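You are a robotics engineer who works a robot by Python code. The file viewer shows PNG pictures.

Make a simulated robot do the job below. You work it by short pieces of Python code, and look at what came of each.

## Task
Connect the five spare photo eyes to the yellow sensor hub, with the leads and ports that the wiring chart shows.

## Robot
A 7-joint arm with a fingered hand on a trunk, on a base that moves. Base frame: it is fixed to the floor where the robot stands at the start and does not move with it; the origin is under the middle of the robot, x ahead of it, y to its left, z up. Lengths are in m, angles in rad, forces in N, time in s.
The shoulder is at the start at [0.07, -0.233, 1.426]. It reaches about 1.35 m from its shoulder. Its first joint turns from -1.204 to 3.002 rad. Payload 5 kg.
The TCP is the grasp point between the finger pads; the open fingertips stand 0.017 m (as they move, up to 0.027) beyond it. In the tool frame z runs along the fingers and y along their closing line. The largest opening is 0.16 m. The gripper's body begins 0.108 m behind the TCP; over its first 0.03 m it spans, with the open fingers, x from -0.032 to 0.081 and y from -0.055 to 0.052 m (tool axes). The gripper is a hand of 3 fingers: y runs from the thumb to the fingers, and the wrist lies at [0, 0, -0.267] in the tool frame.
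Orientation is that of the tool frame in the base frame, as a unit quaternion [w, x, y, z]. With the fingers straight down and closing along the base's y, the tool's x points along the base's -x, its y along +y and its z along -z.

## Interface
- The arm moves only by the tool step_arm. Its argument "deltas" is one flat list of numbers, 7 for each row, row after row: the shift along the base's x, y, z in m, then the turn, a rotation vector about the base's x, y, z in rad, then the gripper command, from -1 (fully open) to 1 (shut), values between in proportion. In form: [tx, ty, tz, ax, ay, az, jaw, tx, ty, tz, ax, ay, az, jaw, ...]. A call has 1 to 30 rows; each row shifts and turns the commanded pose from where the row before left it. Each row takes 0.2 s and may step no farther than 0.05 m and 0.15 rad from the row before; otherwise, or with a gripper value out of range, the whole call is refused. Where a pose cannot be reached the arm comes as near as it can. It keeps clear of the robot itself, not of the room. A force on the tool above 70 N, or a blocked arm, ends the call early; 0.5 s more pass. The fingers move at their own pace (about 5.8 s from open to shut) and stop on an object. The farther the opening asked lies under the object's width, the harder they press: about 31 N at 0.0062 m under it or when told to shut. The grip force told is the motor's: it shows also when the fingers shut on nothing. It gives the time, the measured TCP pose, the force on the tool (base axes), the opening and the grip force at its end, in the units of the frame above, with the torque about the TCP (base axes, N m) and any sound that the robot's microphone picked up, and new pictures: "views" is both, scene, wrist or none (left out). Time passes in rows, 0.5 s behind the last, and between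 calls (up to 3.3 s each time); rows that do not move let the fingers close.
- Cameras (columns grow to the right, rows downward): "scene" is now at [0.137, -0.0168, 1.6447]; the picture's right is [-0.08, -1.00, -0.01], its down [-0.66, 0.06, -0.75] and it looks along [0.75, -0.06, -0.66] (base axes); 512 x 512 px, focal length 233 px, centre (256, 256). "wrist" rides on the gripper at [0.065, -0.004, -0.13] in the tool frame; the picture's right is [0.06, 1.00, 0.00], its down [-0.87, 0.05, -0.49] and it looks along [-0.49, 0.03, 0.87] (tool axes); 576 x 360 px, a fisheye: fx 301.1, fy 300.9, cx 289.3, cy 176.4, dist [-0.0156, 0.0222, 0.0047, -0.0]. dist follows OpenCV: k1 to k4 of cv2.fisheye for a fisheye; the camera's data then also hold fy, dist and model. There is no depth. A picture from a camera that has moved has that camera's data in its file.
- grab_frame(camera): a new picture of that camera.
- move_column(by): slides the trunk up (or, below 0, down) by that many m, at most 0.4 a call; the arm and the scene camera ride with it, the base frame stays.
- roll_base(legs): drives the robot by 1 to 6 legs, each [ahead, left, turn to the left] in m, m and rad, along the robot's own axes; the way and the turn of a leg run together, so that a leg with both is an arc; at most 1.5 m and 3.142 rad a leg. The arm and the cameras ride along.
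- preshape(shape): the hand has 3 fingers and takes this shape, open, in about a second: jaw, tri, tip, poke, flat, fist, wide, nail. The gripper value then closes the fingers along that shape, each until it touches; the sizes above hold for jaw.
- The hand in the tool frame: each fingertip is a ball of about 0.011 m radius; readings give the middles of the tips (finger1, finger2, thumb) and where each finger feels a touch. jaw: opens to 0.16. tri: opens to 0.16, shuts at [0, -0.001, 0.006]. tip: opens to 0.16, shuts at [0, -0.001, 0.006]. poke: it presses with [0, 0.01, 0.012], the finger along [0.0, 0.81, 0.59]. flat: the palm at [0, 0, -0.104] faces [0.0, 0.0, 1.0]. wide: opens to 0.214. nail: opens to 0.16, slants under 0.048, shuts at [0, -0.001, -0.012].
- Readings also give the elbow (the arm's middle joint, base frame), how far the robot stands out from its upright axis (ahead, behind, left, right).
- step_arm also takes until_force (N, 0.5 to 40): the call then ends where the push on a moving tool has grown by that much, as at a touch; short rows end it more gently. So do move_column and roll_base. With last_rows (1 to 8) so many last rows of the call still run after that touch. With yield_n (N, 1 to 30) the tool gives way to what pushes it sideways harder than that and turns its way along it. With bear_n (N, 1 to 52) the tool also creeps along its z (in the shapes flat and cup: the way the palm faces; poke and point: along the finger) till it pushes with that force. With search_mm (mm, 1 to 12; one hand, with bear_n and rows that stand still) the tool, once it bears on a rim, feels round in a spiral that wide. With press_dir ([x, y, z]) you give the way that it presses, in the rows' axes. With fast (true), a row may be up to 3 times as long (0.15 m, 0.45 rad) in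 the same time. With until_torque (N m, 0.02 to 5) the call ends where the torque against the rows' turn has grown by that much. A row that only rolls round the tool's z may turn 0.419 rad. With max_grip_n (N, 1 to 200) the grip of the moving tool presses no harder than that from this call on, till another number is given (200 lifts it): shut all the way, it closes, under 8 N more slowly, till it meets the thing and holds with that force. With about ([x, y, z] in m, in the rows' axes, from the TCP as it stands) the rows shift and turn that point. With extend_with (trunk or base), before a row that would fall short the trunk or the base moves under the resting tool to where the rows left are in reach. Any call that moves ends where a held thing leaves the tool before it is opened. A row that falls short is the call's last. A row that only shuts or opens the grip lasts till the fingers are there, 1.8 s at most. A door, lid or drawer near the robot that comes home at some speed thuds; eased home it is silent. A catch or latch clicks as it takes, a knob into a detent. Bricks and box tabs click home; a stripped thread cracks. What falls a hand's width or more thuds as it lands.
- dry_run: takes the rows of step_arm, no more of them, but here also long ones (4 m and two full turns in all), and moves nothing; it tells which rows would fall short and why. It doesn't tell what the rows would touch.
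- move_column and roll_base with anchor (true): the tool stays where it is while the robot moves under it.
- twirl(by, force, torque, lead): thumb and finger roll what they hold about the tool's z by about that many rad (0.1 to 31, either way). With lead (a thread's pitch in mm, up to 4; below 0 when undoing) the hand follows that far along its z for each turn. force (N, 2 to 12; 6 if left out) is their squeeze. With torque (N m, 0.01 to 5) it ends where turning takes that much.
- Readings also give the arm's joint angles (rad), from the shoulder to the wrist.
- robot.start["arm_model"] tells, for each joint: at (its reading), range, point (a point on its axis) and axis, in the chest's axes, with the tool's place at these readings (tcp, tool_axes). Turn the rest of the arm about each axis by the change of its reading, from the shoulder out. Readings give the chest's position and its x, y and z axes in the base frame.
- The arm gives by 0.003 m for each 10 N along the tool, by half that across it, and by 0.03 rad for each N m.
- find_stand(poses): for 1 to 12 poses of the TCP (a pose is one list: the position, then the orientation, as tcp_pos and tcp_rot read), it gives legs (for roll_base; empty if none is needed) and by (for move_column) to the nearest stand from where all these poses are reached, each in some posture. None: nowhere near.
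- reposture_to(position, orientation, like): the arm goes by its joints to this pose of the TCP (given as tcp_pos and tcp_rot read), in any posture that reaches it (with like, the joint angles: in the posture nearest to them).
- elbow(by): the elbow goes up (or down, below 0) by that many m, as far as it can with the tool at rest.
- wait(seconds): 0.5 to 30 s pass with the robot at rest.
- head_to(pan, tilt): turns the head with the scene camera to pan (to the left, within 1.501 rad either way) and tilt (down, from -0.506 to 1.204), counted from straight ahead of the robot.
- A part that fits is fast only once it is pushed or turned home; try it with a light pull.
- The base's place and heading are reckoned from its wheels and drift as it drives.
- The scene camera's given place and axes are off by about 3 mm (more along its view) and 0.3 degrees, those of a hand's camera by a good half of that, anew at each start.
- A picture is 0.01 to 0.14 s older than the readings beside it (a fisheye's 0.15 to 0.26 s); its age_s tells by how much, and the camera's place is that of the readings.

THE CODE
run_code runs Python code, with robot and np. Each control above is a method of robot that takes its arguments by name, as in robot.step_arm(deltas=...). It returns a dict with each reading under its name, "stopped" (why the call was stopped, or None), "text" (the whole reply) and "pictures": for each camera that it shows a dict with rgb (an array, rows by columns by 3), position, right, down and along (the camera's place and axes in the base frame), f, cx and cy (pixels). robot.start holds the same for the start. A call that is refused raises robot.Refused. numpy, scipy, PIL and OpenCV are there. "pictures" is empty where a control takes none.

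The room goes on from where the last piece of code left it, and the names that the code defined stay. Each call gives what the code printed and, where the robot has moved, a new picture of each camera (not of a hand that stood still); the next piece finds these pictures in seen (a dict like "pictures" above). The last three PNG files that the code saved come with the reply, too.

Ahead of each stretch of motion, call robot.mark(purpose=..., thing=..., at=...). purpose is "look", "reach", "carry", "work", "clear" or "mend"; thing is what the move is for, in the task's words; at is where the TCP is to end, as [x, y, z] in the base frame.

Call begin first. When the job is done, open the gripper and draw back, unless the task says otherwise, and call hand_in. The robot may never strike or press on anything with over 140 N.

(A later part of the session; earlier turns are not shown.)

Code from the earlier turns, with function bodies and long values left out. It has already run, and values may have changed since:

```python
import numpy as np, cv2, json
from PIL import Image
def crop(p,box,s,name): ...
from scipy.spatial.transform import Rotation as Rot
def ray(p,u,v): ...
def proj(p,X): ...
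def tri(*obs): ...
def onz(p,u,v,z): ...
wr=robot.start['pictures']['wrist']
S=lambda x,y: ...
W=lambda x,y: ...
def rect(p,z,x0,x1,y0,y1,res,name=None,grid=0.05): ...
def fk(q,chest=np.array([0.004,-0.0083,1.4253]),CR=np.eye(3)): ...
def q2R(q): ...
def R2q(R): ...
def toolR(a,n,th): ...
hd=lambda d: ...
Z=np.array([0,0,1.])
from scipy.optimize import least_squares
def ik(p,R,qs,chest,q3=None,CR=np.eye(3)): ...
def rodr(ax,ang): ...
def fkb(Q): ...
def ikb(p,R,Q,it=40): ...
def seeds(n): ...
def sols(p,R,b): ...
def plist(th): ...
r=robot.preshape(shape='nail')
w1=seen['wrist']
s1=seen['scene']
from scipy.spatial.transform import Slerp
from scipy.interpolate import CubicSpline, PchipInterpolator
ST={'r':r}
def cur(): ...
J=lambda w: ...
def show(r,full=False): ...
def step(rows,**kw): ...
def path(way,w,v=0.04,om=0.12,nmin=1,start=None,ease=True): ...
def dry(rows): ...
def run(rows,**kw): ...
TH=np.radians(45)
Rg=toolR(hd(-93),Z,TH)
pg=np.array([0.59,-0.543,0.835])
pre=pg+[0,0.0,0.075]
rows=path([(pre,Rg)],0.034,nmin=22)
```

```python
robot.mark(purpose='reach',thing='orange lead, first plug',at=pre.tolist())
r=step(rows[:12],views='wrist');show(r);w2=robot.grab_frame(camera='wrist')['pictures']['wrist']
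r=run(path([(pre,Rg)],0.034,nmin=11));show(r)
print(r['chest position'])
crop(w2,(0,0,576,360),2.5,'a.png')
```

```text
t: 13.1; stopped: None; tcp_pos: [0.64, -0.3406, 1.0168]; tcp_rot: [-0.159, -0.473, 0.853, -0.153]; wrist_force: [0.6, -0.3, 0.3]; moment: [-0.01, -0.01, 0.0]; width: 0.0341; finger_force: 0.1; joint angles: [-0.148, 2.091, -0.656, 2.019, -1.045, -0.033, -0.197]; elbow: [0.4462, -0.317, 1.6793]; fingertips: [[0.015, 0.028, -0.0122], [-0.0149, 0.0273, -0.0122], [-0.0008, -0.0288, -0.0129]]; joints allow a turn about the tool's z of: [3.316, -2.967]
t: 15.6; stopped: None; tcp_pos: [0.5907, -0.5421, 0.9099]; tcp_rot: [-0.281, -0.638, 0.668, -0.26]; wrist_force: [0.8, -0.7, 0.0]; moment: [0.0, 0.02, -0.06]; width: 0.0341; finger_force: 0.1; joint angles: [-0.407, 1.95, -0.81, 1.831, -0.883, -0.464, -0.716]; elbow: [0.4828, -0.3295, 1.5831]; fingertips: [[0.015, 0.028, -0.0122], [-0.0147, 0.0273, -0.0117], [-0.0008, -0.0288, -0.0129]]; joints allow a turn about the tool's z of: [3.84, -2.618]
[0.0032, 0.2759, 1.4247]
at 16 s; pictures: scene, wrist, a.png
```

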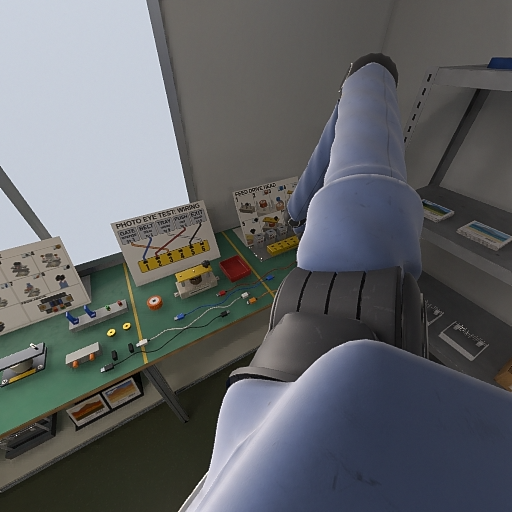

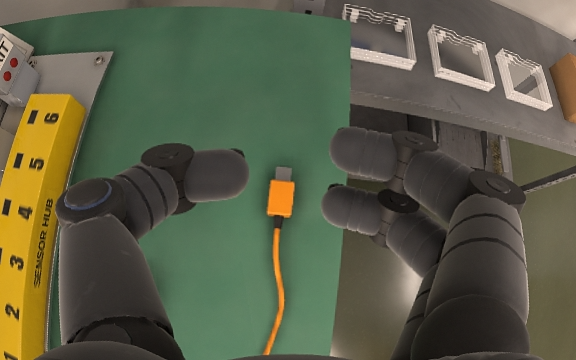

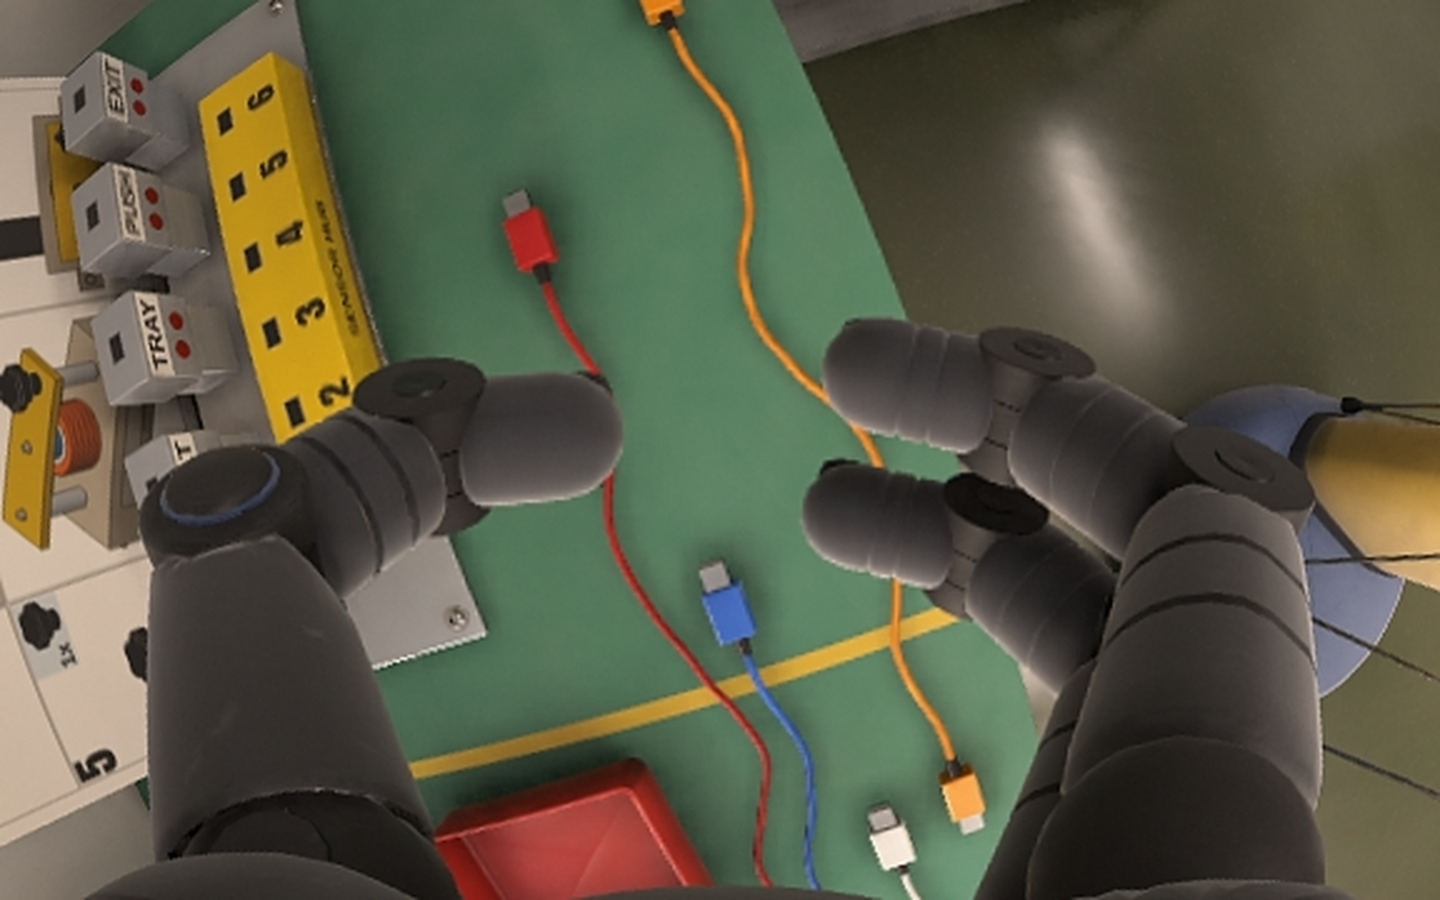

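```python
w3=seen['wrist']
def gcrop(p,box,s,name=None,g=10,gamma=1.0):
    rgb=p['rgb']
    if gamma!=1: rgb=(255*(rgb/255.)**gamma).astype(np.uint8)
    im=np.array(Image.fromarray(rgb).crop(box).resize(((box[2]-box[0])*s,(box[3]-box[1])*s),Image.BICUBIC))
    for u in range(-(-box[0]//g)*g,box[2],g):
        c=int((u-box[0]+.5)*s);cv2.line(im,(c,0),(c,8),(255,255,0),1);cv2.putText(im,str(u),(c-12,20),0,0.4,(255,255,0),1)
    for v in range(-(-box[1]//g)*g,box[3],g):
        c=int((v-box[1]+.5)*s);cv2.line(im,(0,c),(8,c),(255,255,0),1);cv2.putText(im,str(v),(10,c+4),0,0.4,(255,255,0),1)
    if name: Image.fromarray(im).save(name)
    return im
gcrop(w3,(220,120,380,240),8,'a.png')
gcrop(w2,(270,215,410,360),8,'b.png')
gcrop(w2,(10,10,240,180),6,'c.png')
```

```text
at 16 s; pictures: a.png, b.png, c.png
```

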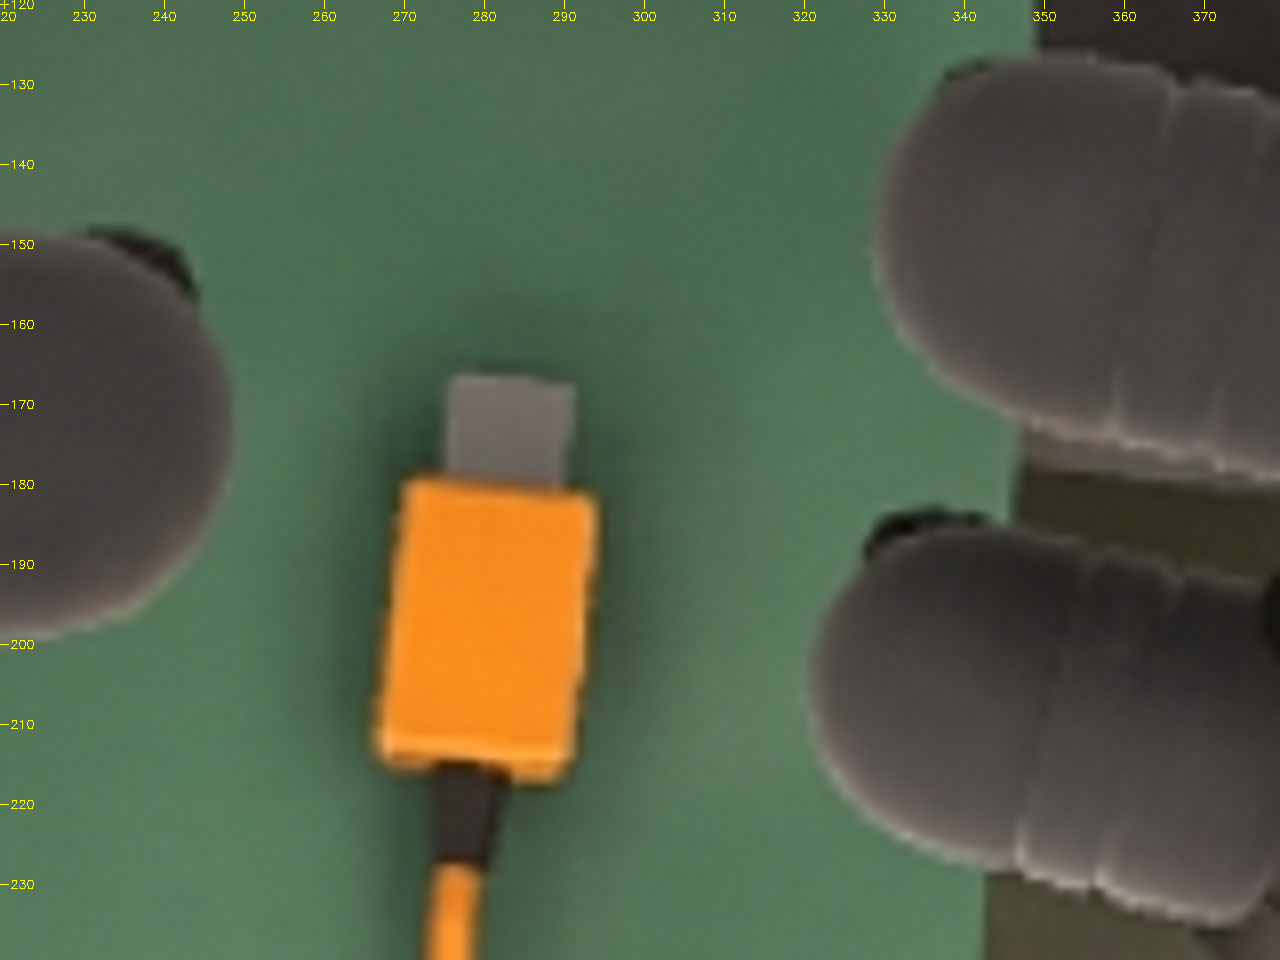

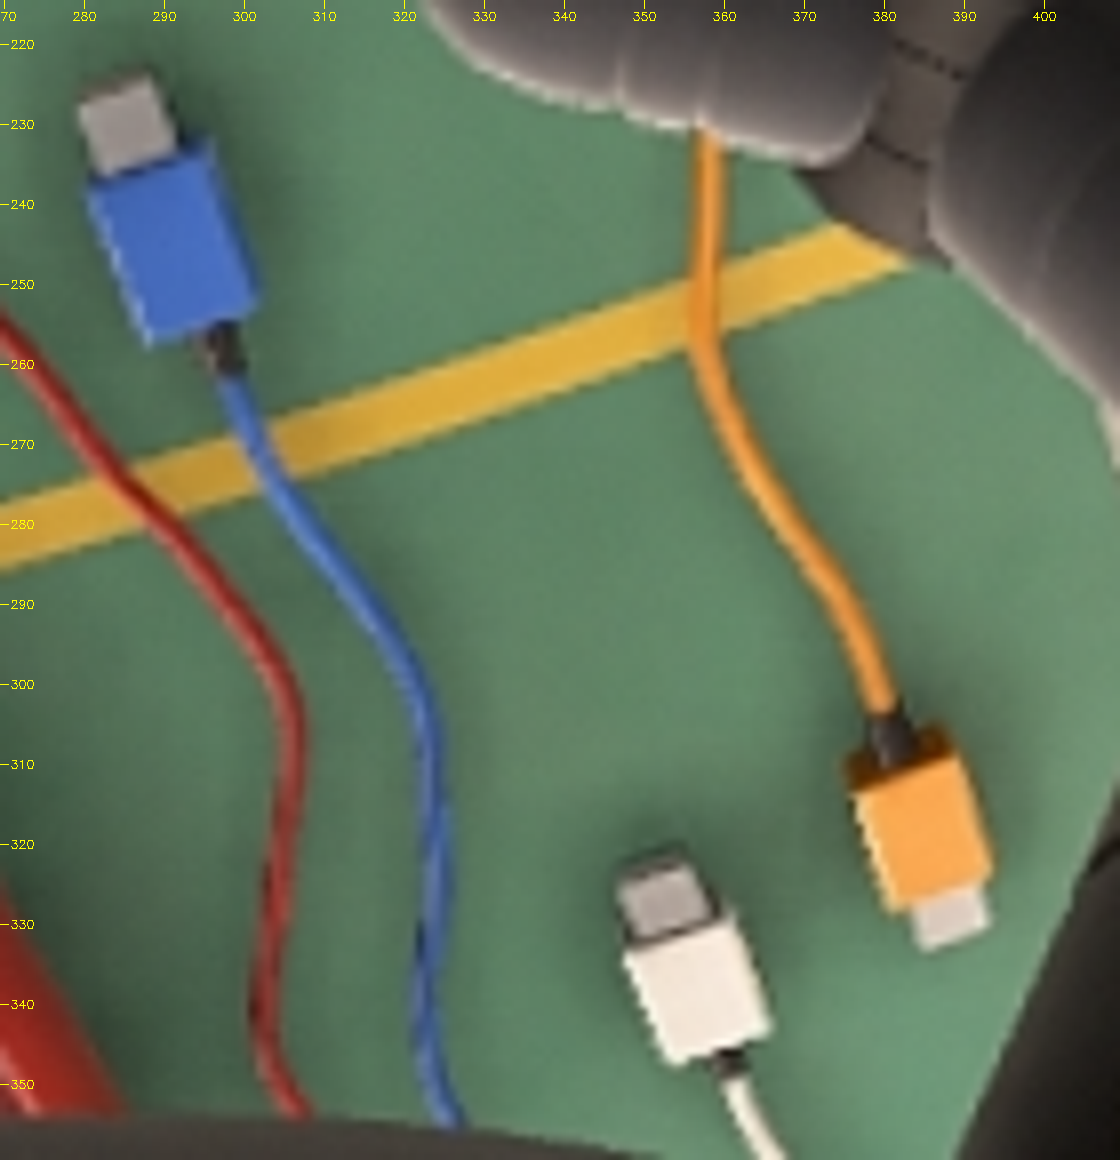

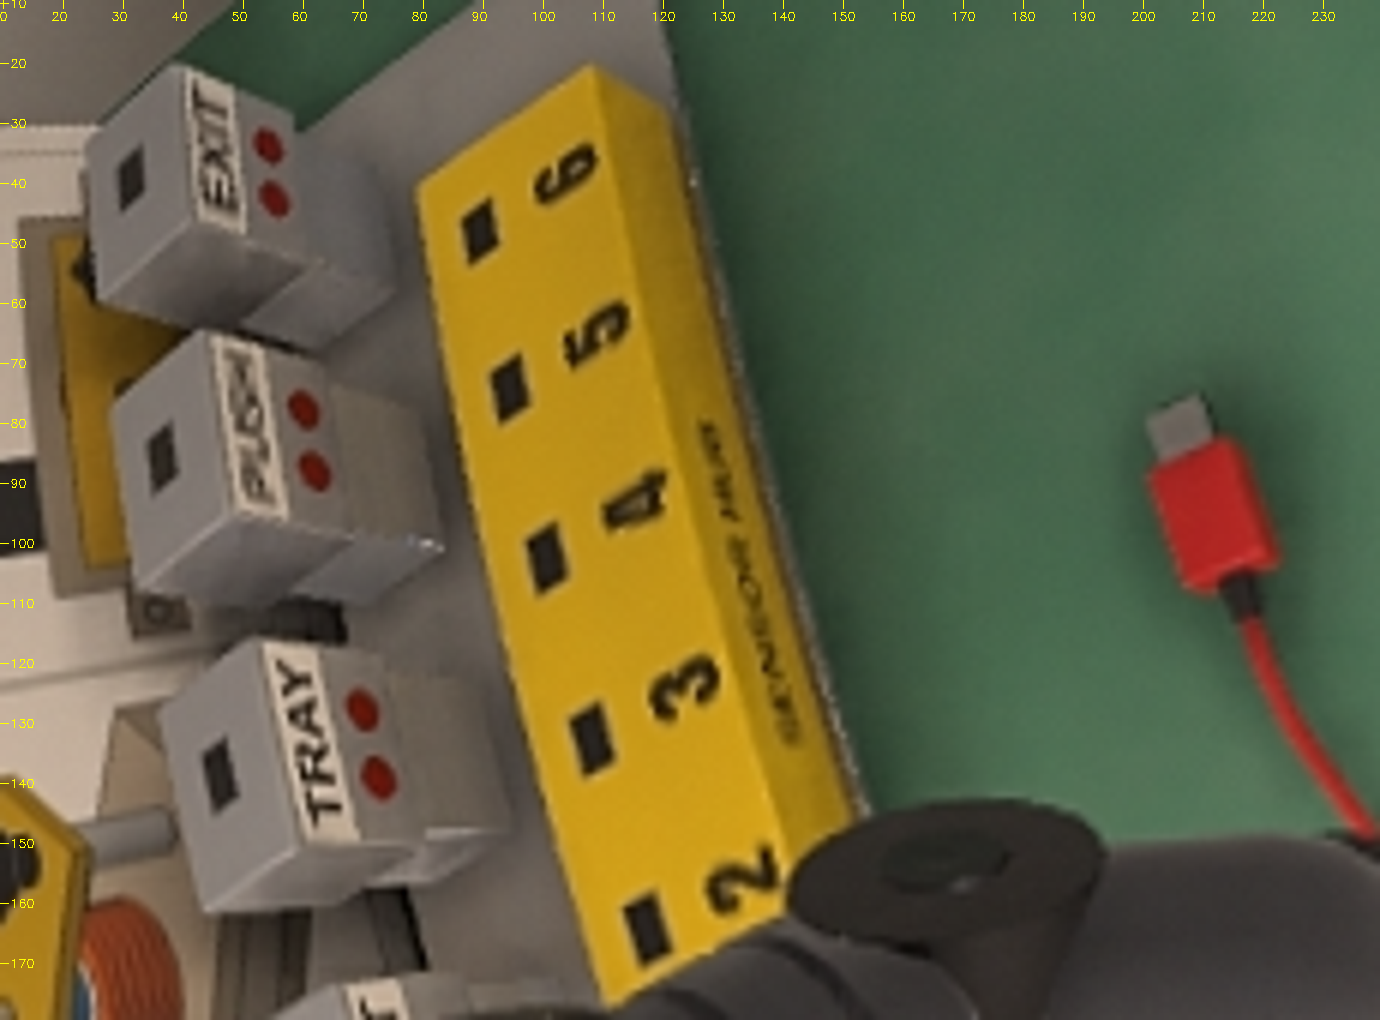

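```python
from scipy import ndimage as ndi
def darkc(p,u,v,rad=9):
    g=p['rgb'][...,0].astype(float);u0,v0=int(round(u)),int(round(v))
    a,b=max(v0-rad,0),max(u0-rad,0);c=g[a:v0+rad+1,b:u0+rad+1]
    hi=np.percentile(c,70);yy,xx=np.indices(c.shape);near=np.hypot(yy+a-v,xx+b-u)<=rad*0.45
    lo=c[near].min();l,n=ndi.label(c<(lo+hi)/2);i=np.argmin(np.where(near,c,999));m=ndi.binary_dilation(l==l.ravel()[i])
    w=np.clip((hi-c)/(hi-np.median(c[l==l.ravel()[i]])),0,1)*m
    return (w*xx).sum()/w.sum()+b,(w*yy).sum()/w.sum()+a
ob={}
for n,uv in dict(p6=(89.5,48),p5=(94.5,74.3),p4=(100.5,102.7),p3=(108.2,132.8),p2=(117.3,164.3),EXIT=(31.4,39.2),PUSH=(36.5,86),TRAY=(46.3,138.8)).items(): ob.setdefault(n,[]).append((w2,*darkc(w2,*uv)))
for n,uv in dict(p6=(33,117),p5=(18,160),p4=(7,207)).items(): ob[n].append((w3,*darkc(w3,*uv,rad=11)))
for n,(c,rw) in dict(p1=(1018,205),p2=(1081,212),p3=(1145,220),p4=(1208,227),p5=(1272,234),p6=(1335,242),GATE=(1003,43),BELT=(1130,58),TRAY=(1257,73)).items():
    uv=proj(w1,[1.0-rw*0.0007,0.3-c*0.0007,0.83]);ob.setdefault(n,[]).append((w1,*darkc(w1,*uv,rad=6)))
for n,o in ob.items():
    print(n,[np.round(x[1:],1) for x in o],tri(*o) if len(o)>1 else '')
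W1=lambda x,y:(w1,160+x/5-.5,y/5-.5)
A=tri((w2,375.8,313.7),W1(663,118));B=tri((w2,388.3,308.5),W1(705,66));C=tri((w2,393.7,323.5),W1(771,114));D=tri((w2,381,328.7),W1(731,167))
print(A,B,C,D)
zt=np.mean([A[0][2],B[0][2],C[0][2],D[0][2]])
for top,bot in (((375.8,313.7),(375,309.5)),((388.3,308.5),(386.5,305.3))):
    T=onz(w2,*top,zt)
    for h in (0.008,0.01,0.012): print(h,proj(w2,T-[0,0,h]),bot)
for uv in [(270.3,179.3),(294.5,181.6),(291.3,214.5),(266.5,212)]: print(onz(w3,*uv,zt))
for uv in [(275.6,166.2),(291.4,167.3),(290,180.5),(274.6,179.5),(276.5,227.7)]: print(onz(w3,*uv,zt-0.003))
print('screw',tri((w2,183,247),(w1,135.5,75.5)),tri((w2,110,2.5),(w3,99,60)))
```

```text
p6 [array([89.5, 48.2]), array([ 32.3, 116.5]), array([ 5.9, 18.9])] (array([ 0.8198, -0.6021,  0.8586]), [0.0012, 0.0005, 0.0008])
p5 [array([94.5, 74.3]), array([ 17.9, 160.2]), array([19.5, 28.1])] (array([ 0.8247, -0.5607,  0.8582]), [0.0013, 0.0005, 0.0009])
p4 [array([100.7, 102.6]), array([  6.1, 206.8]), array([34. , 37.9])] (array([ 0.8299, -0.5192,  0.8578]), [0.0013, 0.0005, 0.0009])
p3 [array([108.2, 132.8]), array([49.3, 48.3])] (array([ 0.8323, -0.4745,  0.8624]), [0.0003, 0.0003])
p2 [array([117.5, 164.5]), array([65.7, 59.3])] (array([ 0.8373, -0.4335,  0.862 ]), [0.0003, 0.0003])
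EXIT [array([31.4, 39.4])] 
PUSH [array([36.5, 85.9])] 
TRAY [array([ 46.2, 138.8]), array([14.9, 84.1])] (array([ 0.897 , -0.5025,  0.9063]), [0.0002, 0.0002])
p1 [array([83.2, 70.9])] 
GATE [array([ 75.8, 128.1])] 
BELT [array([ 43.5, 105.3])] 
(array([ 0.6455, -0.1251,  0.832 ]), [0.0005, 0.0005]) (array([ 0.6274, -0.1226,  0.8299]), [0.0017, 0.0017]) (array([ 0.6297, -0.0996,  0.8336]), [0.0011, 0.0011]) (array([ 0.648 , -0.1014,  0.8344]), [0.0002, 0.0002])
0.008 [374.6674 310.6278] (375, 309.5)
0.01 [374.3963 309.879 ] (375, 309.5)
0.012 [374.1274 309.1366] (375, 309.5)
0.008 [386.9318 305.5211] (386.5, 305.3)
0.01 [386.6027 304.7951] (386.5, 305.3)
0.012 [386.2763 304.0754] (386.5, 305.3)
[ 0.6007 -0.5532  0.8325]
[ 0.5827 -0.5516  0.8325]
[ 0.5853 -0.5269  0.8325]
[ 0.6033 -0.5287  0.8325]
[ 0.5968 -0.5644  0.8295]
[ 0.5847 -0.5637  0.8295]
[ 0.5859 -0.5532  0.8295]
[ 0.5975 -0.5539  0.8295]
[ 0.596  -0.5176  0.8295]
screw (array([ 0.8221, -0.3087,  0.8331]), [0.0003, 0.0003]) (array([ 0.7869, -0.6845,  0.8215]), [0.0008, 0.0008])
at 16 s; pictures: none, as the robot has not moved
```

```python
RHO=np.radians(21)
def gR(a,n,thd,rho=None): return toolR(a,n,np.radians(thd))@Rot.from_rotvec([0,0,-(RHO if rho is None else rho)]).as_matrix()
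NH=hd(173.2)
def plist2(t):
    return {'orR':([0.593,-0.535,0.84],gR(hd(-95),Z,t)),'rdR':([0.70,-0.45,0.84],gR(hd(-95),Z,t)),'blR':([0.697,-0.25,0.84],gR(hd(-95),Z,t)),'whR':([0.682,-0.1,0.84],gR(hd(-95),Z,t)),'bkR':([0.653,0.025,0.84],gR(hd(-95),Z,t)),
 'orL':([0.637,-0.12,0.84],gR(hd(85),Z,t)),'L2':([0.68,-0.25,0.84],gR(hd(100),Z,t)),'blL':([0.75,0.16,0.84],gR(hd(85),Z,t)),'bkL':([0.7,0.44,0.84],gR(hd(85),Z,t)),
 'exit':([0.87,-0.65,0.93],gR(-Z,NH,t)),'gate':([0.905,-0.36,0.93],gR(-Z,NH,t)),'p6':([0.81,-0.6,0.885],gR(-Z,NH,t))}
print(list(plist2(1)))
for t in (22,30):
  for b in [(0.004,0.276,0.455,1.425),(0.004,0.276,0.455,1.53),(0.004,0.276,0.455,1.25),(0.004,0.6,0.455,1.425),(0.1,0.3,0.3,1.425)]:
    o=[]
    for n,(p,R) in plist2(t).items():
        Q,m,P=sols(p,R,b);k=(Q[:,2]<0.5) if len(m) else [];o.append(m[k].max() if np.any(k) else -1)
    print(t,b,np.round(o,2))
Rg=gR(hd(-95.5),Z,27);pre=np.array([0.594,-0.530,0.875])
print(dry(path([(pre,Rg)],0.028)))
robot.mark(purpose='reach',thing='orange lead, first plug',at=pre.tolist())
r=robot.preshape(shape='tip');ST['r']=r;show(r)
```

```text
['orR', 'rdR', 'blR', 'whR', 'bkR', 'orL', 'L2', 'blL', 'bkL', 'exit', 'gate', 'p6']
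22 (0.004, 0.276, 0.455, 1.425) [ 0.21  0.1  -1.   -1.   -1.    0.74  0.53  0.83  0.7   0.9   0.82  0.81]
22 (0.004, 0.276, 0.455, 1.53) [ 0.35  0.24 -1.   -1.   -1.    0.86  0.47  1.02  0.88  0.75  0.93  0.96]
22 (0.004, 0.276, 0.455, 1.25) [ 0.23  0.08 -1.   -1.   -1.    0.69  0.54  0.59  0.45  0.7   0.64  0.65]
22 (0.004, 0.6, 0.455, 1.425) [ 0.7   0.69  0.34  0.05 -1.    0.3  -1.    0.76  0.76 -1.    0.56 -1.  ]
22 (0.1, 0.3, 0.3, 1.425) [ 0.24  0.12 -1.   -1.   -1.    0.85  0.61  0.71  0.58  0.89  0.83  0.82]
30 (0.004, 0.276, 0.455, 1.425) [ 0.18  0.14 -1.   -1.   -1.    0.87  0.71  0.77  0.64  0.85  0.83  0.78]
30 (0.004, 0.276, 0.455, 1.53) [ 0.45  0.3   0.03 -1.   -1.    0.95  0.66  0.95  0.83  0.86  0.94  0.95]
30 (0.004, 0.276, 0.455, 1.25) [ 0.35  0.25  0.08 -1.   -1.    0.63  0.68  0.56  0.43  0.7   0.68  0.59]
30 (0.004, 0.6, 0.455, 1.425) [ 0.77  0.6   0.4   0.08 -1.    0.44 -1.    0.86  0.7  -1.    0.79 -1.  ]
30 (0.1, 0.3, 0.3, 1.425) [ 0.23  0.14 -1.   -1.   -1.    0.77  0.78  0.65  0.54  0.85  0.79  0.79]
every row is in reach
fingertips at the last pose, as now bent (base frame): [[0.572, -0.528, 0.902], [0.563, -0.515, 0.877], [0.622, -0.516, 0.872]]
t: 16.5; stopped: None; tcp_pos: [0.5904, -0.5419, 0.9097]; tcp_rot: [-0.281, -0.638, 0.668, -0.26]; wrist_force: [-0.2, 0.8, 0.2]; moment: [0.01, 0.01, 0.0]; width: 0.1575; finger_force: 0.1; joint angles: [-0.408, 1.95, -0.81, 1.833, -0.881, -0.464, -0.716]; elbow: [0.4824, -0.3293, 1.5807]; fingertips: [[0.0149, 0.0871, 0.0068], [-0.0142, 0.0867, 0.007], [-0.001, -0.0905, 0.0066]]
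at 17 s; pictures: scene, wrist
```

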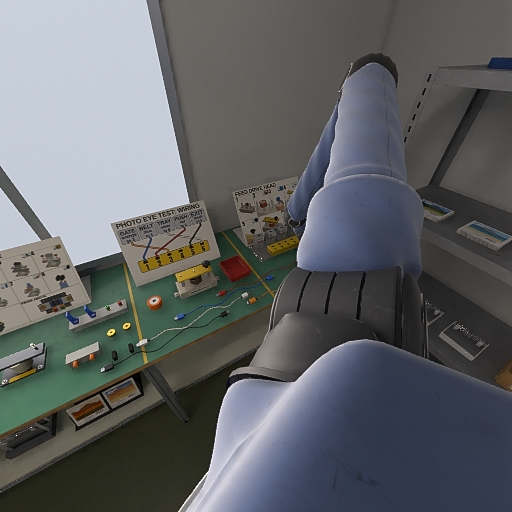

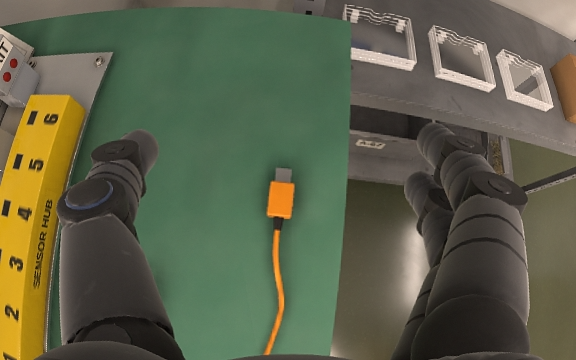

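```python
r=run(path([(pre,Rg)],0.028,nmin=8));show(r)
w4=robot.grab_frame(camera='wrist')['pictures']['wrist']
gcrop(w4,(0,60,576,360),2,'a.png',g=50,gamma=0.7)
print(Rot.from_matrix(cur()[1]@Rg.T).as_rotvec())
```

```text
t: 20.7; stopped: None; tcp_pos: [0.595, -0.532, 0.8736]; tcp_rot: [0.434, 0.677, -0.526, 0.276]; wrist_force: [0.0, 0.0, 0.3]; moment: [-0.01, -0.04, 0.04]; width: 0.0303; finger_force: 0.1; joint angles: [-1.134, 1.679, 0.136, 1.677, -1.491, -0.771, -0.796]; elbow: [0.4767, -0.3629, 1.421]; fingertips: [[0.0149, 0.0257, 0.0073], [-0.0145, 0.0252, 0.0075], [0.0004, -0.0298, 0.0051]]; joints allow a turn about the tool's z of: [0.0, 0.0]
[ 0.0168 -0.0218 -0.0086]
at 21 s; pictures: scene, wrist, a.png
```

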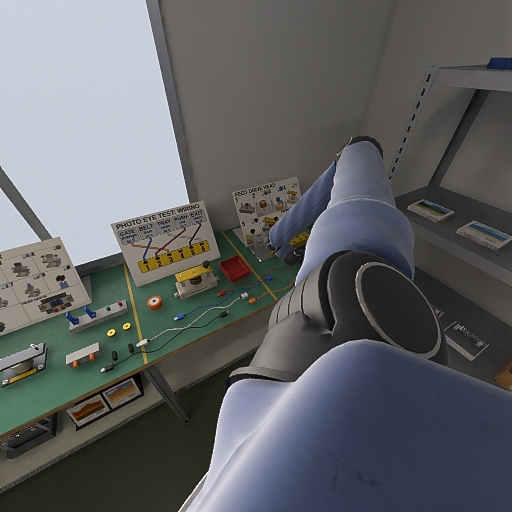

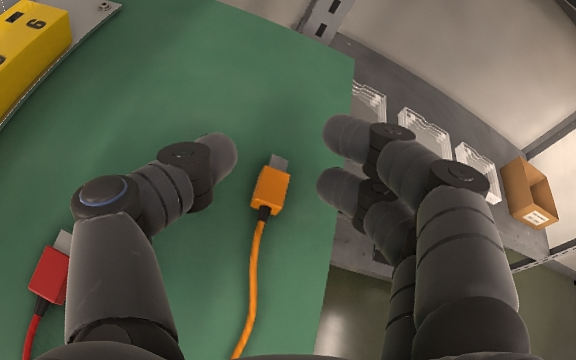

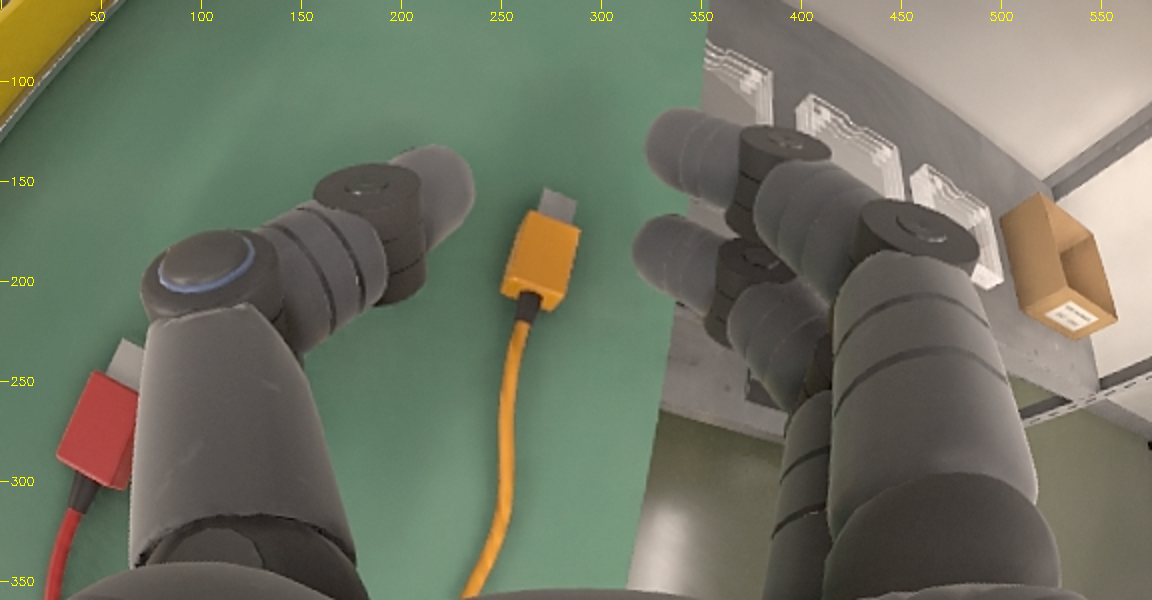

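```python
def tocam(p,r):
    t=np.array(r['tcp_pos']);R=q2R(r['tcp_rot']);c=dict(p)
    c['position']=R.T@(p['position']-t)
    for k in('right','down','along'):c[k]=R.T@p[k]
    return c
TC=tocam(w4,r);print({k:TC[k] for k in('position','right','down','along')})
TC0=tocam(wr,robot.start);print({k:TC0[k] for k in('position','right','down','along')})
def onx(p,u,v,x):
    o,d=ray(p,u,v);return o+d*(x-o[0])/d[0]
print('tips',proj(TC,r['fingertips']))
for n,uv,x,ue in [('tDIP',(183,153),0.012,(157,157)),('tMCP',(104,197),0.014,(70,203)),('fDIP',(392,131),0.026,(414,136)),('fPIP',(459,175),0.027,(488,183))]:
    c=onx(TC,*uv,x);print(n,c,np.linalg.norm(onx(TC,*ue,x)-c))
gcrop(w4,(180,105,370,235),7,'a.png',gamma=0.7)
for bz in (1.425,1.53):
    Q,m,P=sols([0.594,-0.53,0.843],Rg,(0.004,0.276,0.455,bz))
    for i in np.argsort(Q[:,2])[::2]: print(bz,Q[i].round(2),P[i,3].round(2),round(m[i],2))
```

```text
{'position': array([ 0.0643, -0.0043, -0.1314]), 'right': array([0.0639, 0.9979, 0.0013]), 'down': array([-0.8697,  0.0564, -0.4904]), 'along': array([-0.4895,  0.0303,  0.8714])}
{'position': array([ 0.0649, -0.0038, -0.1306]), 'right': array([ 0.0655,  0.9978, -0.0005]), 'down': array([-0.8686,  0.0567, -0.4923]), 'along': array([-0.4913,  0.0326,  0.8705])}
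tips [[343.7878 129.2444]
 [335.0254 180.3037]
 [231.0795 151.0654]]
tDIP [ 0.012  -0.0449 -0.0236] 0.011054508168774178
tMCP [ 0.014  -0.0605 -0.0621] 0.012292824129283175
fDIP [ 0.026   0.0399 -0.0207] 0.00937860486745218
fPIP [ 0.027   0.0514 -0.0579] 0.010449568146366328
1.425 [ 1.5   1.42 -2.57  1.6  -1.44 -0.76 -0.82] [ 0.5  -0.35  1.39] 0.0
1.425 [ 1.38  1.45 -2.42  1.6  -1.47 -0.78 -0.83] [ 0.49 -0.36  1.39] 0.0
1.425 [-0.71  1.18 -0.14  1.6   1.47 -1.9   2.31] [ 0.29 -0.41  1.24] 0.0
1.425 [-0.71  1.18 -0.14  1.6   1.47 -1.9   2.31] [ 0.29 -0.41  1.24] 0.0
1.425 [-0.71  1.18 -0.14  1.6   1.47 -1.9   2.31] [ 0.29 -0.41  1.24] 0.0
1.425 [-0.71  1.18 -0.14  1.6   1.47 -1.9   2.31] [ 0.29 -0.41  1.24] 0.0
1.425 [-0.71  1.18 -0.14  1.6   1.47 -1.9   2.31] [ 0.29 -0.41  1.24] 0.0
1.425 [-0.83  0.91  0.36  1.72  0.4  -1.72  2.98] [ 0.16 -0.4   1.18] 0.02
1.425 [-0.83  0.91  0.37  1.72  0.37 -1.72  3.  ] [ 0.16 -0.4   1.18] 0.0
1.425 [-0.8   0.85  0.47  1.73 -0.04 -1.72 -3.  ] [ 0.14 -0.39  1.16] 0.0
1.425 [-0.59  0.72  0.66  1.65 -1.1  -1.79 -2.29] [ 0.16 -0.33  1.07] 0.21
1.425 [-0.1   0.3   0.77  1.6   1.47 -0.78  1.05] [ 0.23 -0.08  0.9 ] 0.0
1.425 [-0.1   0.3   0.77  1.6   1.47 -0.78  1.05] [ 0.23 -0.08  0.9 ] 0.0
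1.425 [ 0.06  0.19  0.97  1.63  1.28 -0.62  0.96] [0.27 0.   0.88] 0.18
1.425 [ 0.33  0.07  1.28  1.67  0.99 -0.4   0.78] [0.37 0.12 0.9 ] 0.47
1.425 [ 0.39  0.05  1.36  1.67  0.92 -0.35  0.73] [0.39 0.14 0.91] 0.46
1.425 [ 0.58  0.04  1.57  1.69  0.72 -0.25  0.6 ] [0.47 0.18 0.96] 0.44
1.425 [ 0.75  0.06  1.76  1.71  0.53 -0.18  0.47] [0.53 0.21 1.01] 0.46
1.425 [ 1.03  0.16  2.07  1.72  0.18 -0.11  0.24] [0.63 0.2  1.13] 0.49
1.53 [ 1.21  1.2  -2.57  1.42 -1.21 -0.61 -0.76] [ 0.57 -0.27  1.43] 0.0
1.53 [ 1.21  1.2  -2.57  1.42 -1.21 -0.61 -0.76] [ 0.57 -0.27  1.43] 0.0
1.53 [ 0.71  1.33 -1.81  1.39 -1.36 -0.82 -0.9 ] [ 0.49 -0.33  1.4 ] 0.11
1.53 [ 0.68  1.33 -1.76  1.39 -1.36 -0.83 -0.91] [ 0.49 -0.33  1.4 ] 0.1
1.53 [ 0.53  1.34 -1.57  1.39 -1.39 -0.87 -0.93] [ 0.48 -0.34  1.39] 0.08
1.53 [ 0.31  1.33 -1.27  1.38 -1.43 -0.93 -0.97] [ 0.46 -0.35  1.38] 0.04
1.53 [-0.47  0.91 -0.16  1.37  1.47 -1.62  2.13] [ 0.25 -0.35  1.2 ] 0.0
1.53 [-0.47  0.91 -0.16  1.37  1.47 -1.62  2.13] [ 0.25 -0.35  1.2 ] 0.0
1.53 [-0.47  0.91 -0.16  1.37  1.47 -1.62  2.13] [ 0.25 -0.35  1.2 ] 0.0
1.53 [-0.47  0.91 -0.16  1.37  1.47 -1.62  2.13] [ 0.25 -0.35  1.2 ] 0.0
1.53 [-0.57  0.91 -0.05  1.45  1.08 -1.62  2.5 ] [ 0.22 -0.36  1.22] 0.38
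1.53 [-0.66  0.89  0.11  1.52  0.48 -1.62  3.  ] [ 0.19 -0.37  1.24] 0.0
1.53 [-0.66  0.89  0.11  1.52  0.48 -1.62  3.  ] [ 0.19 -0.37  1.24] 0.0
1.53 [-0.68  0.88  0.2   1.54  0.14 -1.62 -3.  ] [ 0.18 -0.38  1.24] 0.0
1.53 [-0.68  0.88  0.21  1.54  0.1  -1.62 -2.97] [ 0.18 -0.38  1.24] 0.03
1.53 [-0.26  0.45  0.45  1.37  1.47 -1.    1.51] [ 0.2  -0.17  1.04] 0.0
1.53 [-0.12  0.28  0.72  1.4   1.31 -0.75  1.36] [ 0.21 -0.08  1.  ] 0.16
1.53 [ 0.23  0.07  1.24  1.47  0.95 -0.34  1.03] [0.33 0.09 0.99] 0.47
1.53 [ 0.3   0.05  1.33  1.48  0.89 -0.29  0.97] [0.35 0.12 1.  ] 0.46
1.53 [ 0.35  0.04  1.4   1.49  0.83 -0.25  0.93] [0.37 0.13 1.01] 0.45
1.53 [ 0.52  0.04  1.62  1.51  0.65 -0.14  0.77] [0.44 0.17 1.05] 0.44
1.53 [ 0.75  0.08  1.92  1.53  0.36 -0.04  0.54] [0.53 0.19 1.12] 0.48
1.53 [0.94 0.18 2.18 1.54 0.09 0.   0.32] [0.61 0.17 1.19] 0.38
1.53 [ 1.19  0.43  2.57  1.53 -0.35 -0.04 -0.03] [0.68 0.08 1.32] 0.0
at 21 s; pictures: a.png
```

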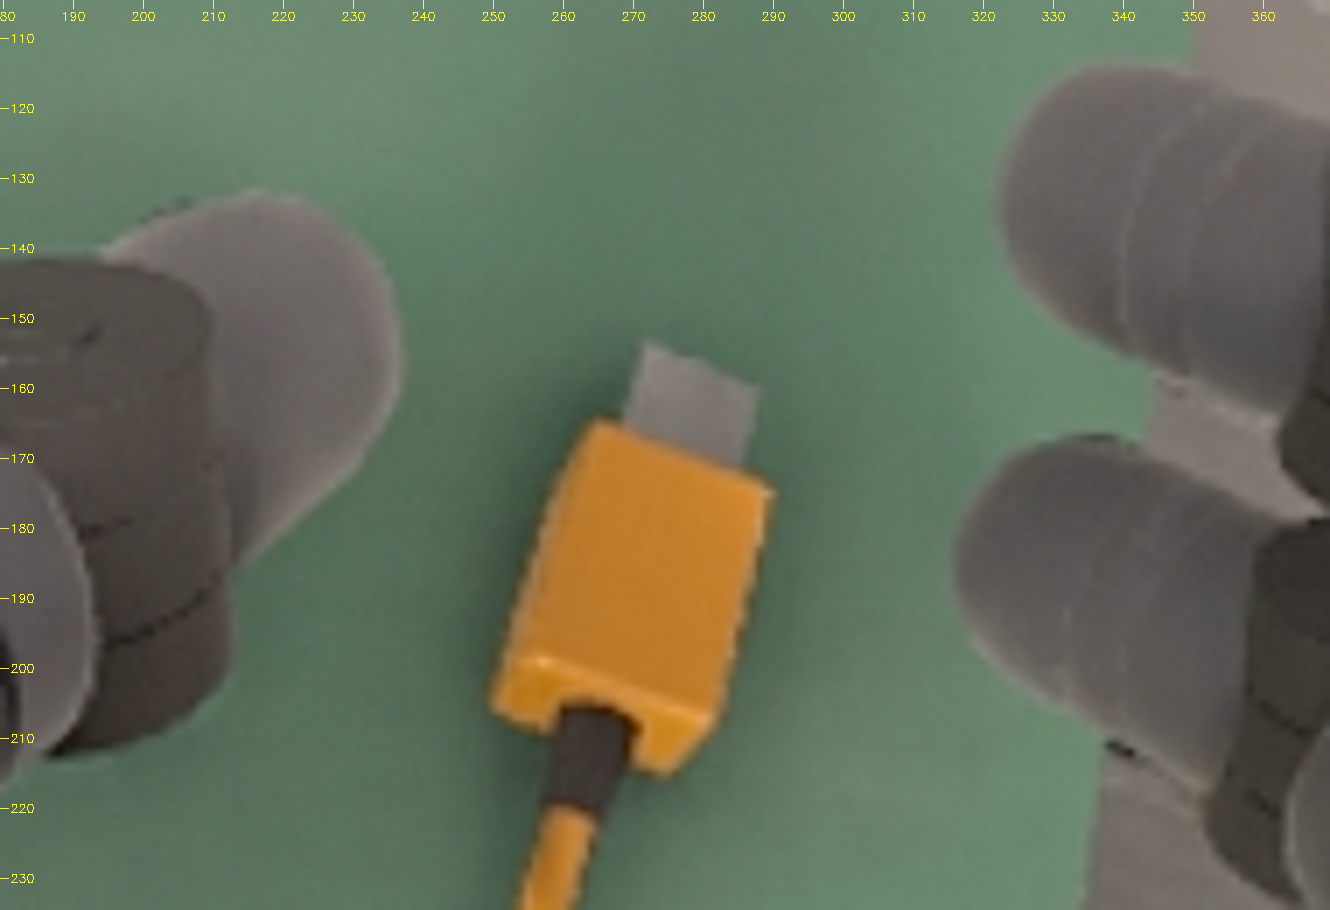

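```python
g=robot.grab_frame(camera='wrist');print({k:v for k,v in g.items() if k!='pictures'})
r=robot.wait(seconds=0.5);ST['r']=r;show(r)
w4=robot.grab_frame(camera='wrist')['pictures']['wrist']
TC=tocam(w4,r);print({k:TC[k] for k in('position','right','down','along')})
print('tips',proj(TC,r['fingertips']))
gcrop(w4,(180,105,370,235),7,'a.png',gamma=0.7)
```

```text
{'stopped': None, 'text': 'taken', 'taken': ''}
t: 21.2; stopped: None; tcp_pos: [0.5947, -0.5324, 0.8731]; tcp_rot: [0.436, 0.677, -0.523, 0.278]; wrist_force: [-0.3, 0.2, 0.1]; moment: [-0.01, 0.01, -0.03]; width: 0.0272; finger_force: 0.1; joint angles: [-1.141, 1.682, 0.136, 1.679, -1.489, -0.773, -0.789]; elbow: [0.4803, -0.3624, 1.4196]; mean force: [-0.08, 0.34, 0.18]; fingertips: [[0.015, 0.0238, 0.0057], [-0.0145, 0.0241, 0.0071], [0.0001, -0.026, 0.005]]
{'position': array([ 0.0644, -0.0046, -0.1321]), 'right': array([0.0643, 0.9979, 0.0006]), 'down': array([-0.8693,  0.0563, -0.4913]), 'along': array([-0.4902,  0.031 ,  0.871 ])}
tips [[340.7166 129.335 ]
 [333.2674 179.8131]
 [239.0399 151.3972]]
at 21 s; pictures: scene, wrist, a.png
```

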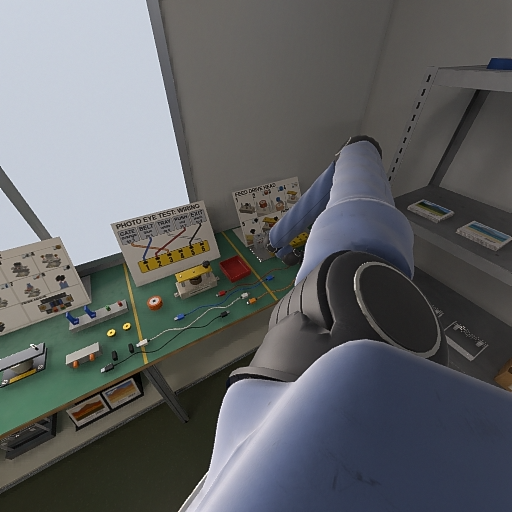

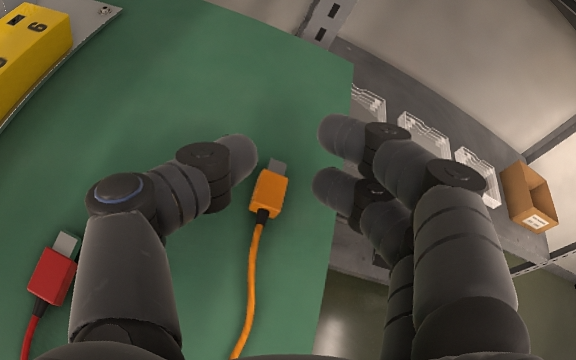

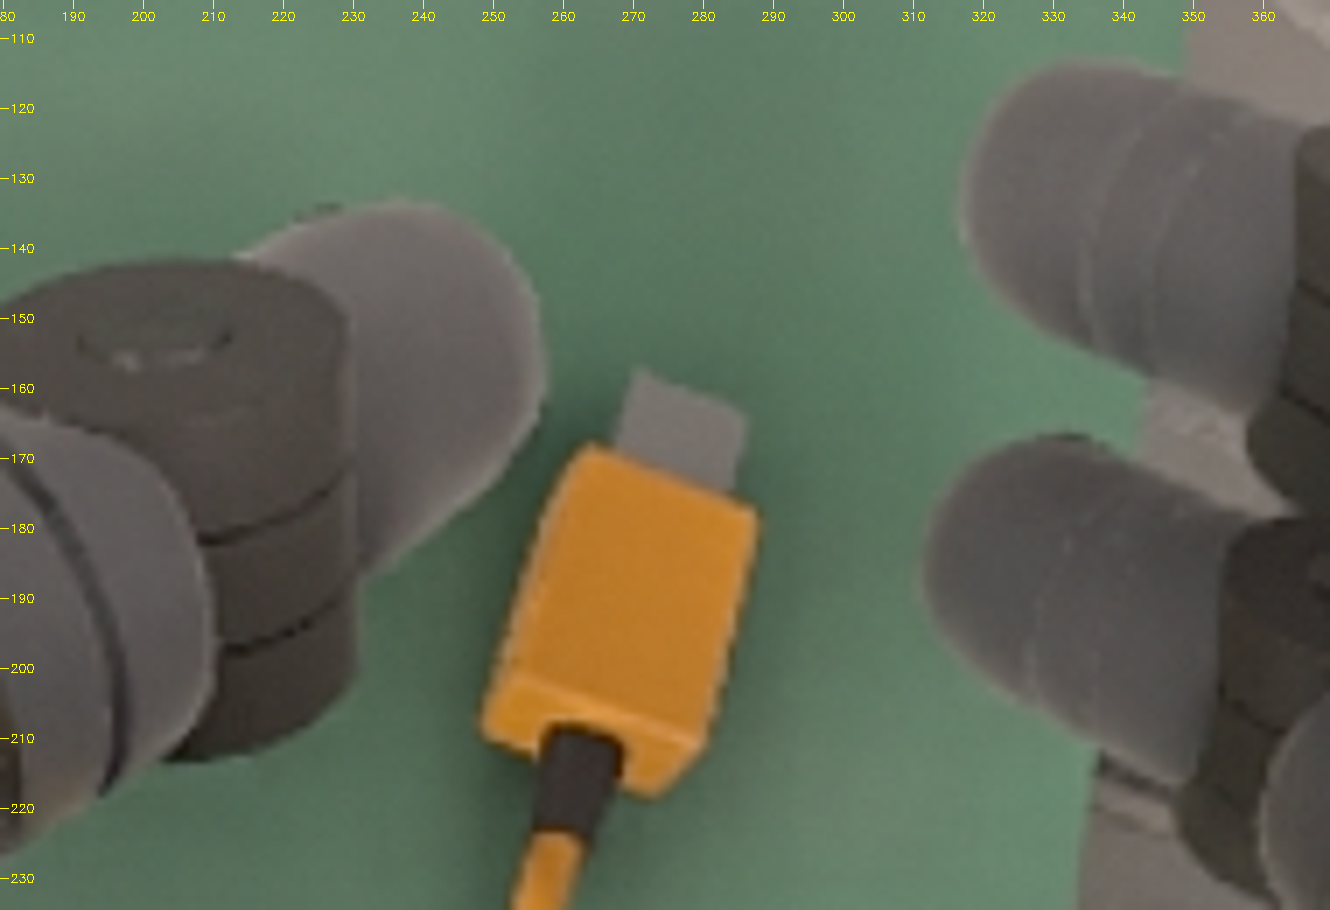

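```python
CAL=np.zeros(6)
def cc(p,cal=None):
    cal=CAL if cal is None else cal
    M=np.c_[p['right'],p['down'],p['along']];U,_,Vt=np.linalg.svd(M);M=U@Vt;c=dict(p)
    c['position']=p['position']+M@cal[:3];M=M@Rot.from_rotvec(cal[3:]).as_matrix()
    c['right'],c['down'],c['along']=M.T;return c
TCN=dict(TC);TCN['position']=np.array([0.0646,-0.0041,-0.1308])
TCN['right']=np.array([0.0645,0.9979,0.0005]);TCN['down']=np.array([-0.8692,0.0565,-0.4913]);TCN['along']=np.array([-0.4903,0.0313,0.871])
# plug frame: origin at the shoulder's centre; axes a (to the tip), w=a x n, n (up)
def plugpts(L=0.025,W=0.018,T=0.010,l=0.011,w=0.012,t=0.0045):
    d={}
    for s,sw in(('L',-1),('R',1)):
        for f,sn in(('t',1),('b',-1)):
            d['f'+s+f]=np.array([0,sw*W/2,sn*T/2]);d['r'+s+f]=np.array([-L,sw*W/2,sn*T/2])
            d['m'+s+f]=np.array([l,sw*w/2,sn*t/2]);d['s'+s+f]=np.array([0,sw*w/2,sn*t/2])
    d['boot']=np.array([-L-0.01,0,0])
    return d
def PF(a,n): return np.c_[a,np.cross(a,n),n]
G=lambda x,y:(180+x/7-.5,105+y/7-.5)
o3=dict(fLt=(270.3,179.3),fRt=(294.5,181.6),rRt=(291.3,214.5),rLt=(266.5,212),mLt=(275.6,166.2),mRt=(291.4,167.3))
o4=dict(fLt=G(592,443),fRt=G(762,515),rRt=G(707,742),rLt=G(520,672),rLb=G(479,735),rRb=G(655,801),mLt=G(637,367),mRt=G(749,413))
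ob['p6'].append((w4,*darkc(w4,12,22,rad=11))) if len(ob['p6'])==3 else None
ob['scr']=[(w2,110,2.5),(w3,99,60),(w4,105,10)]
names=[n for n in ob if len(ob[n])>1]
X0=np.array([tri(*ob[n])[0] for n in names])
def f(x):
    cal=x[:6];e=[cal[:3]/0.002*0.5,cal[3:]/0.003*0.5]
    pp=plugpts(*x[10:15]);F=PF(hd(x[9]),Z)
    for im,o in((w3,o3),(w4,o4)):
        c=cc(im,cal)
        for k,uv in o.items(): e.append(proj(c,x[6:9]+F@pp[k])-uv)
    for n,X in zip(names,x[15:].reshape(-1,3)):
        for p,u,v in ob[n]: e.append(proj(cc(p,cal),X)-[u,v])
    e.append(0.5*(proj(cc(TCN,cal),[[0.015,0.0238,0.0061],[-0.0148,0.0241,0.0066],[0.0001,-0.026,0.005]])-np.array([(337.5,134),(330.5,186),(235,156)])).ravel())
    return np.concatenate(e)
s=least_squares(f,np.r_[np.zeros(6),0.592,-0.552,0.828,-95,0.025,0.018,0.01,0.011,0.012,X0.ravel()],x_scale='jac')
print(s.x[:6],s.x[6:10],s.x[10:15]);print(dict(zip(names,s.x[15:].reshape(-1,3))));print(s.fun.round(1))
```

```text
[ 0.0006 -0.0019 -0.0009  0.0014  0.0067 -0.0078] [  0.5889  -0.5548   0.8227 -95.3224] [0.0252 0.0178 0.0142 0.0132 0.0122]
{'p6': array([ 0.8229, -0.605 ,  0.8535]), 'p5': array([ 0.8268, -0.5626,  0.854 ]), 'p4': array([ 0.8314, -0.5204,  0.8538]), 'p3': array([ 0.835 , -0.4773,  0.8552]), 'p2': array([ 0.8393, -0.4351,  0.8556]), 'TRAY': array([ 0.9014, -0.5053,  0.8996]), 'scr': array([ 0.7863, -0.6864,  0.8204])}
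[ 0.1 -0.5 -0.2  0.2  1.1 -1.3  1.2  0.8  0.4  0.9  0.7  0.9  1.5  0.9  1.3 -0.4  0.9  0.2 -1.  -0.7 -0.1 -1.2 -0.2 -0.5 -0.6 -0.5 -0.5 -0.4 -0.1
 -0.6 -1.1  0.  -0.8 -0.1 -0.3  0.2  0.3  0.6 -0.   0.3  0.4 -0.4 -0.3 -0.2  0.2  0.2 -0.1  0.1 -0.2 -0.2  0.1  0.1  0.1  0.1 -0.1 -0.   0.2 -0.1
 -0.2  0.   0.2 -0.1 -0.  -0.   0.  -0.  -0.7 -0.9  0.4  0.5 -0.4  0.1 -0.3  0.6 -0.6  0.2 -0.   0.3]
at 21 s; pictures: none, as the robot has not moved
```

```python
CAL=s.x[:6].copy();BA=dict(zip(names,s.x[15:].reshape(-1,3)))
EDG=[('fLt','fRt'),('fRt','rRt'),('rRt','rLt'),('rLt','fLt'),('fLb','fRb'),('fRb','rRb'),('rRb','rLb'),('rLb','fLb'),('fLt','fLb'),('fRt','fRb'),('rLt','rLb'),('rRt','rRb'),('sLt','mLt'),('mLt','mRt'),('mRt','sRt'),('mLt','mLb'),('mRt','mRb')]
def overlay(p,box,sc_,items,name,gamma=0.75,dots=False):
    im=gcrop(p,box,sc_,gamma=gamma);T=lambda uv:tuple(int(round(x)) for x in (np.array(uv)-box[:2]+.5)*sc_)
    for uvs,col in items:
        for a,b in uvs:
            if dots: cv2.circle(im,T(a),2,col,-1);cv2.circle(im,T(b),2,col,-1)
            else: cv2.line(im,T(a),T(b),col,1,cv2.LINE_AA)
    if name: Image.fromarray(im).save(name)
    return im
def pl_lines(c,o,F,pp): return [(proj(c,o+F@pp[a]),proj(c,o+F@pp[b])) for a,b in EDG]
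overlay(w4,(235,145,305,235),12,[(pl_lines(cc(w4),s.x[6:9],PF(hd(s.x[9]),Z),plugpts(*s.x[10:15])),(0,255,255))],'a.png',dots=True)
gcrop(w4,(10,220,100,325),10,'b.png',gamma=0.75)
gcrop(w2,(335,295,405,355),16,'c.png')
print(w4['position'],w2['position'])
```

```text
[ 0.6288 -0.4456  0.9868] [ 0.6278 -0.3371  1.1629]
at 21 s; pictures: a.png, b.png, c.png
```

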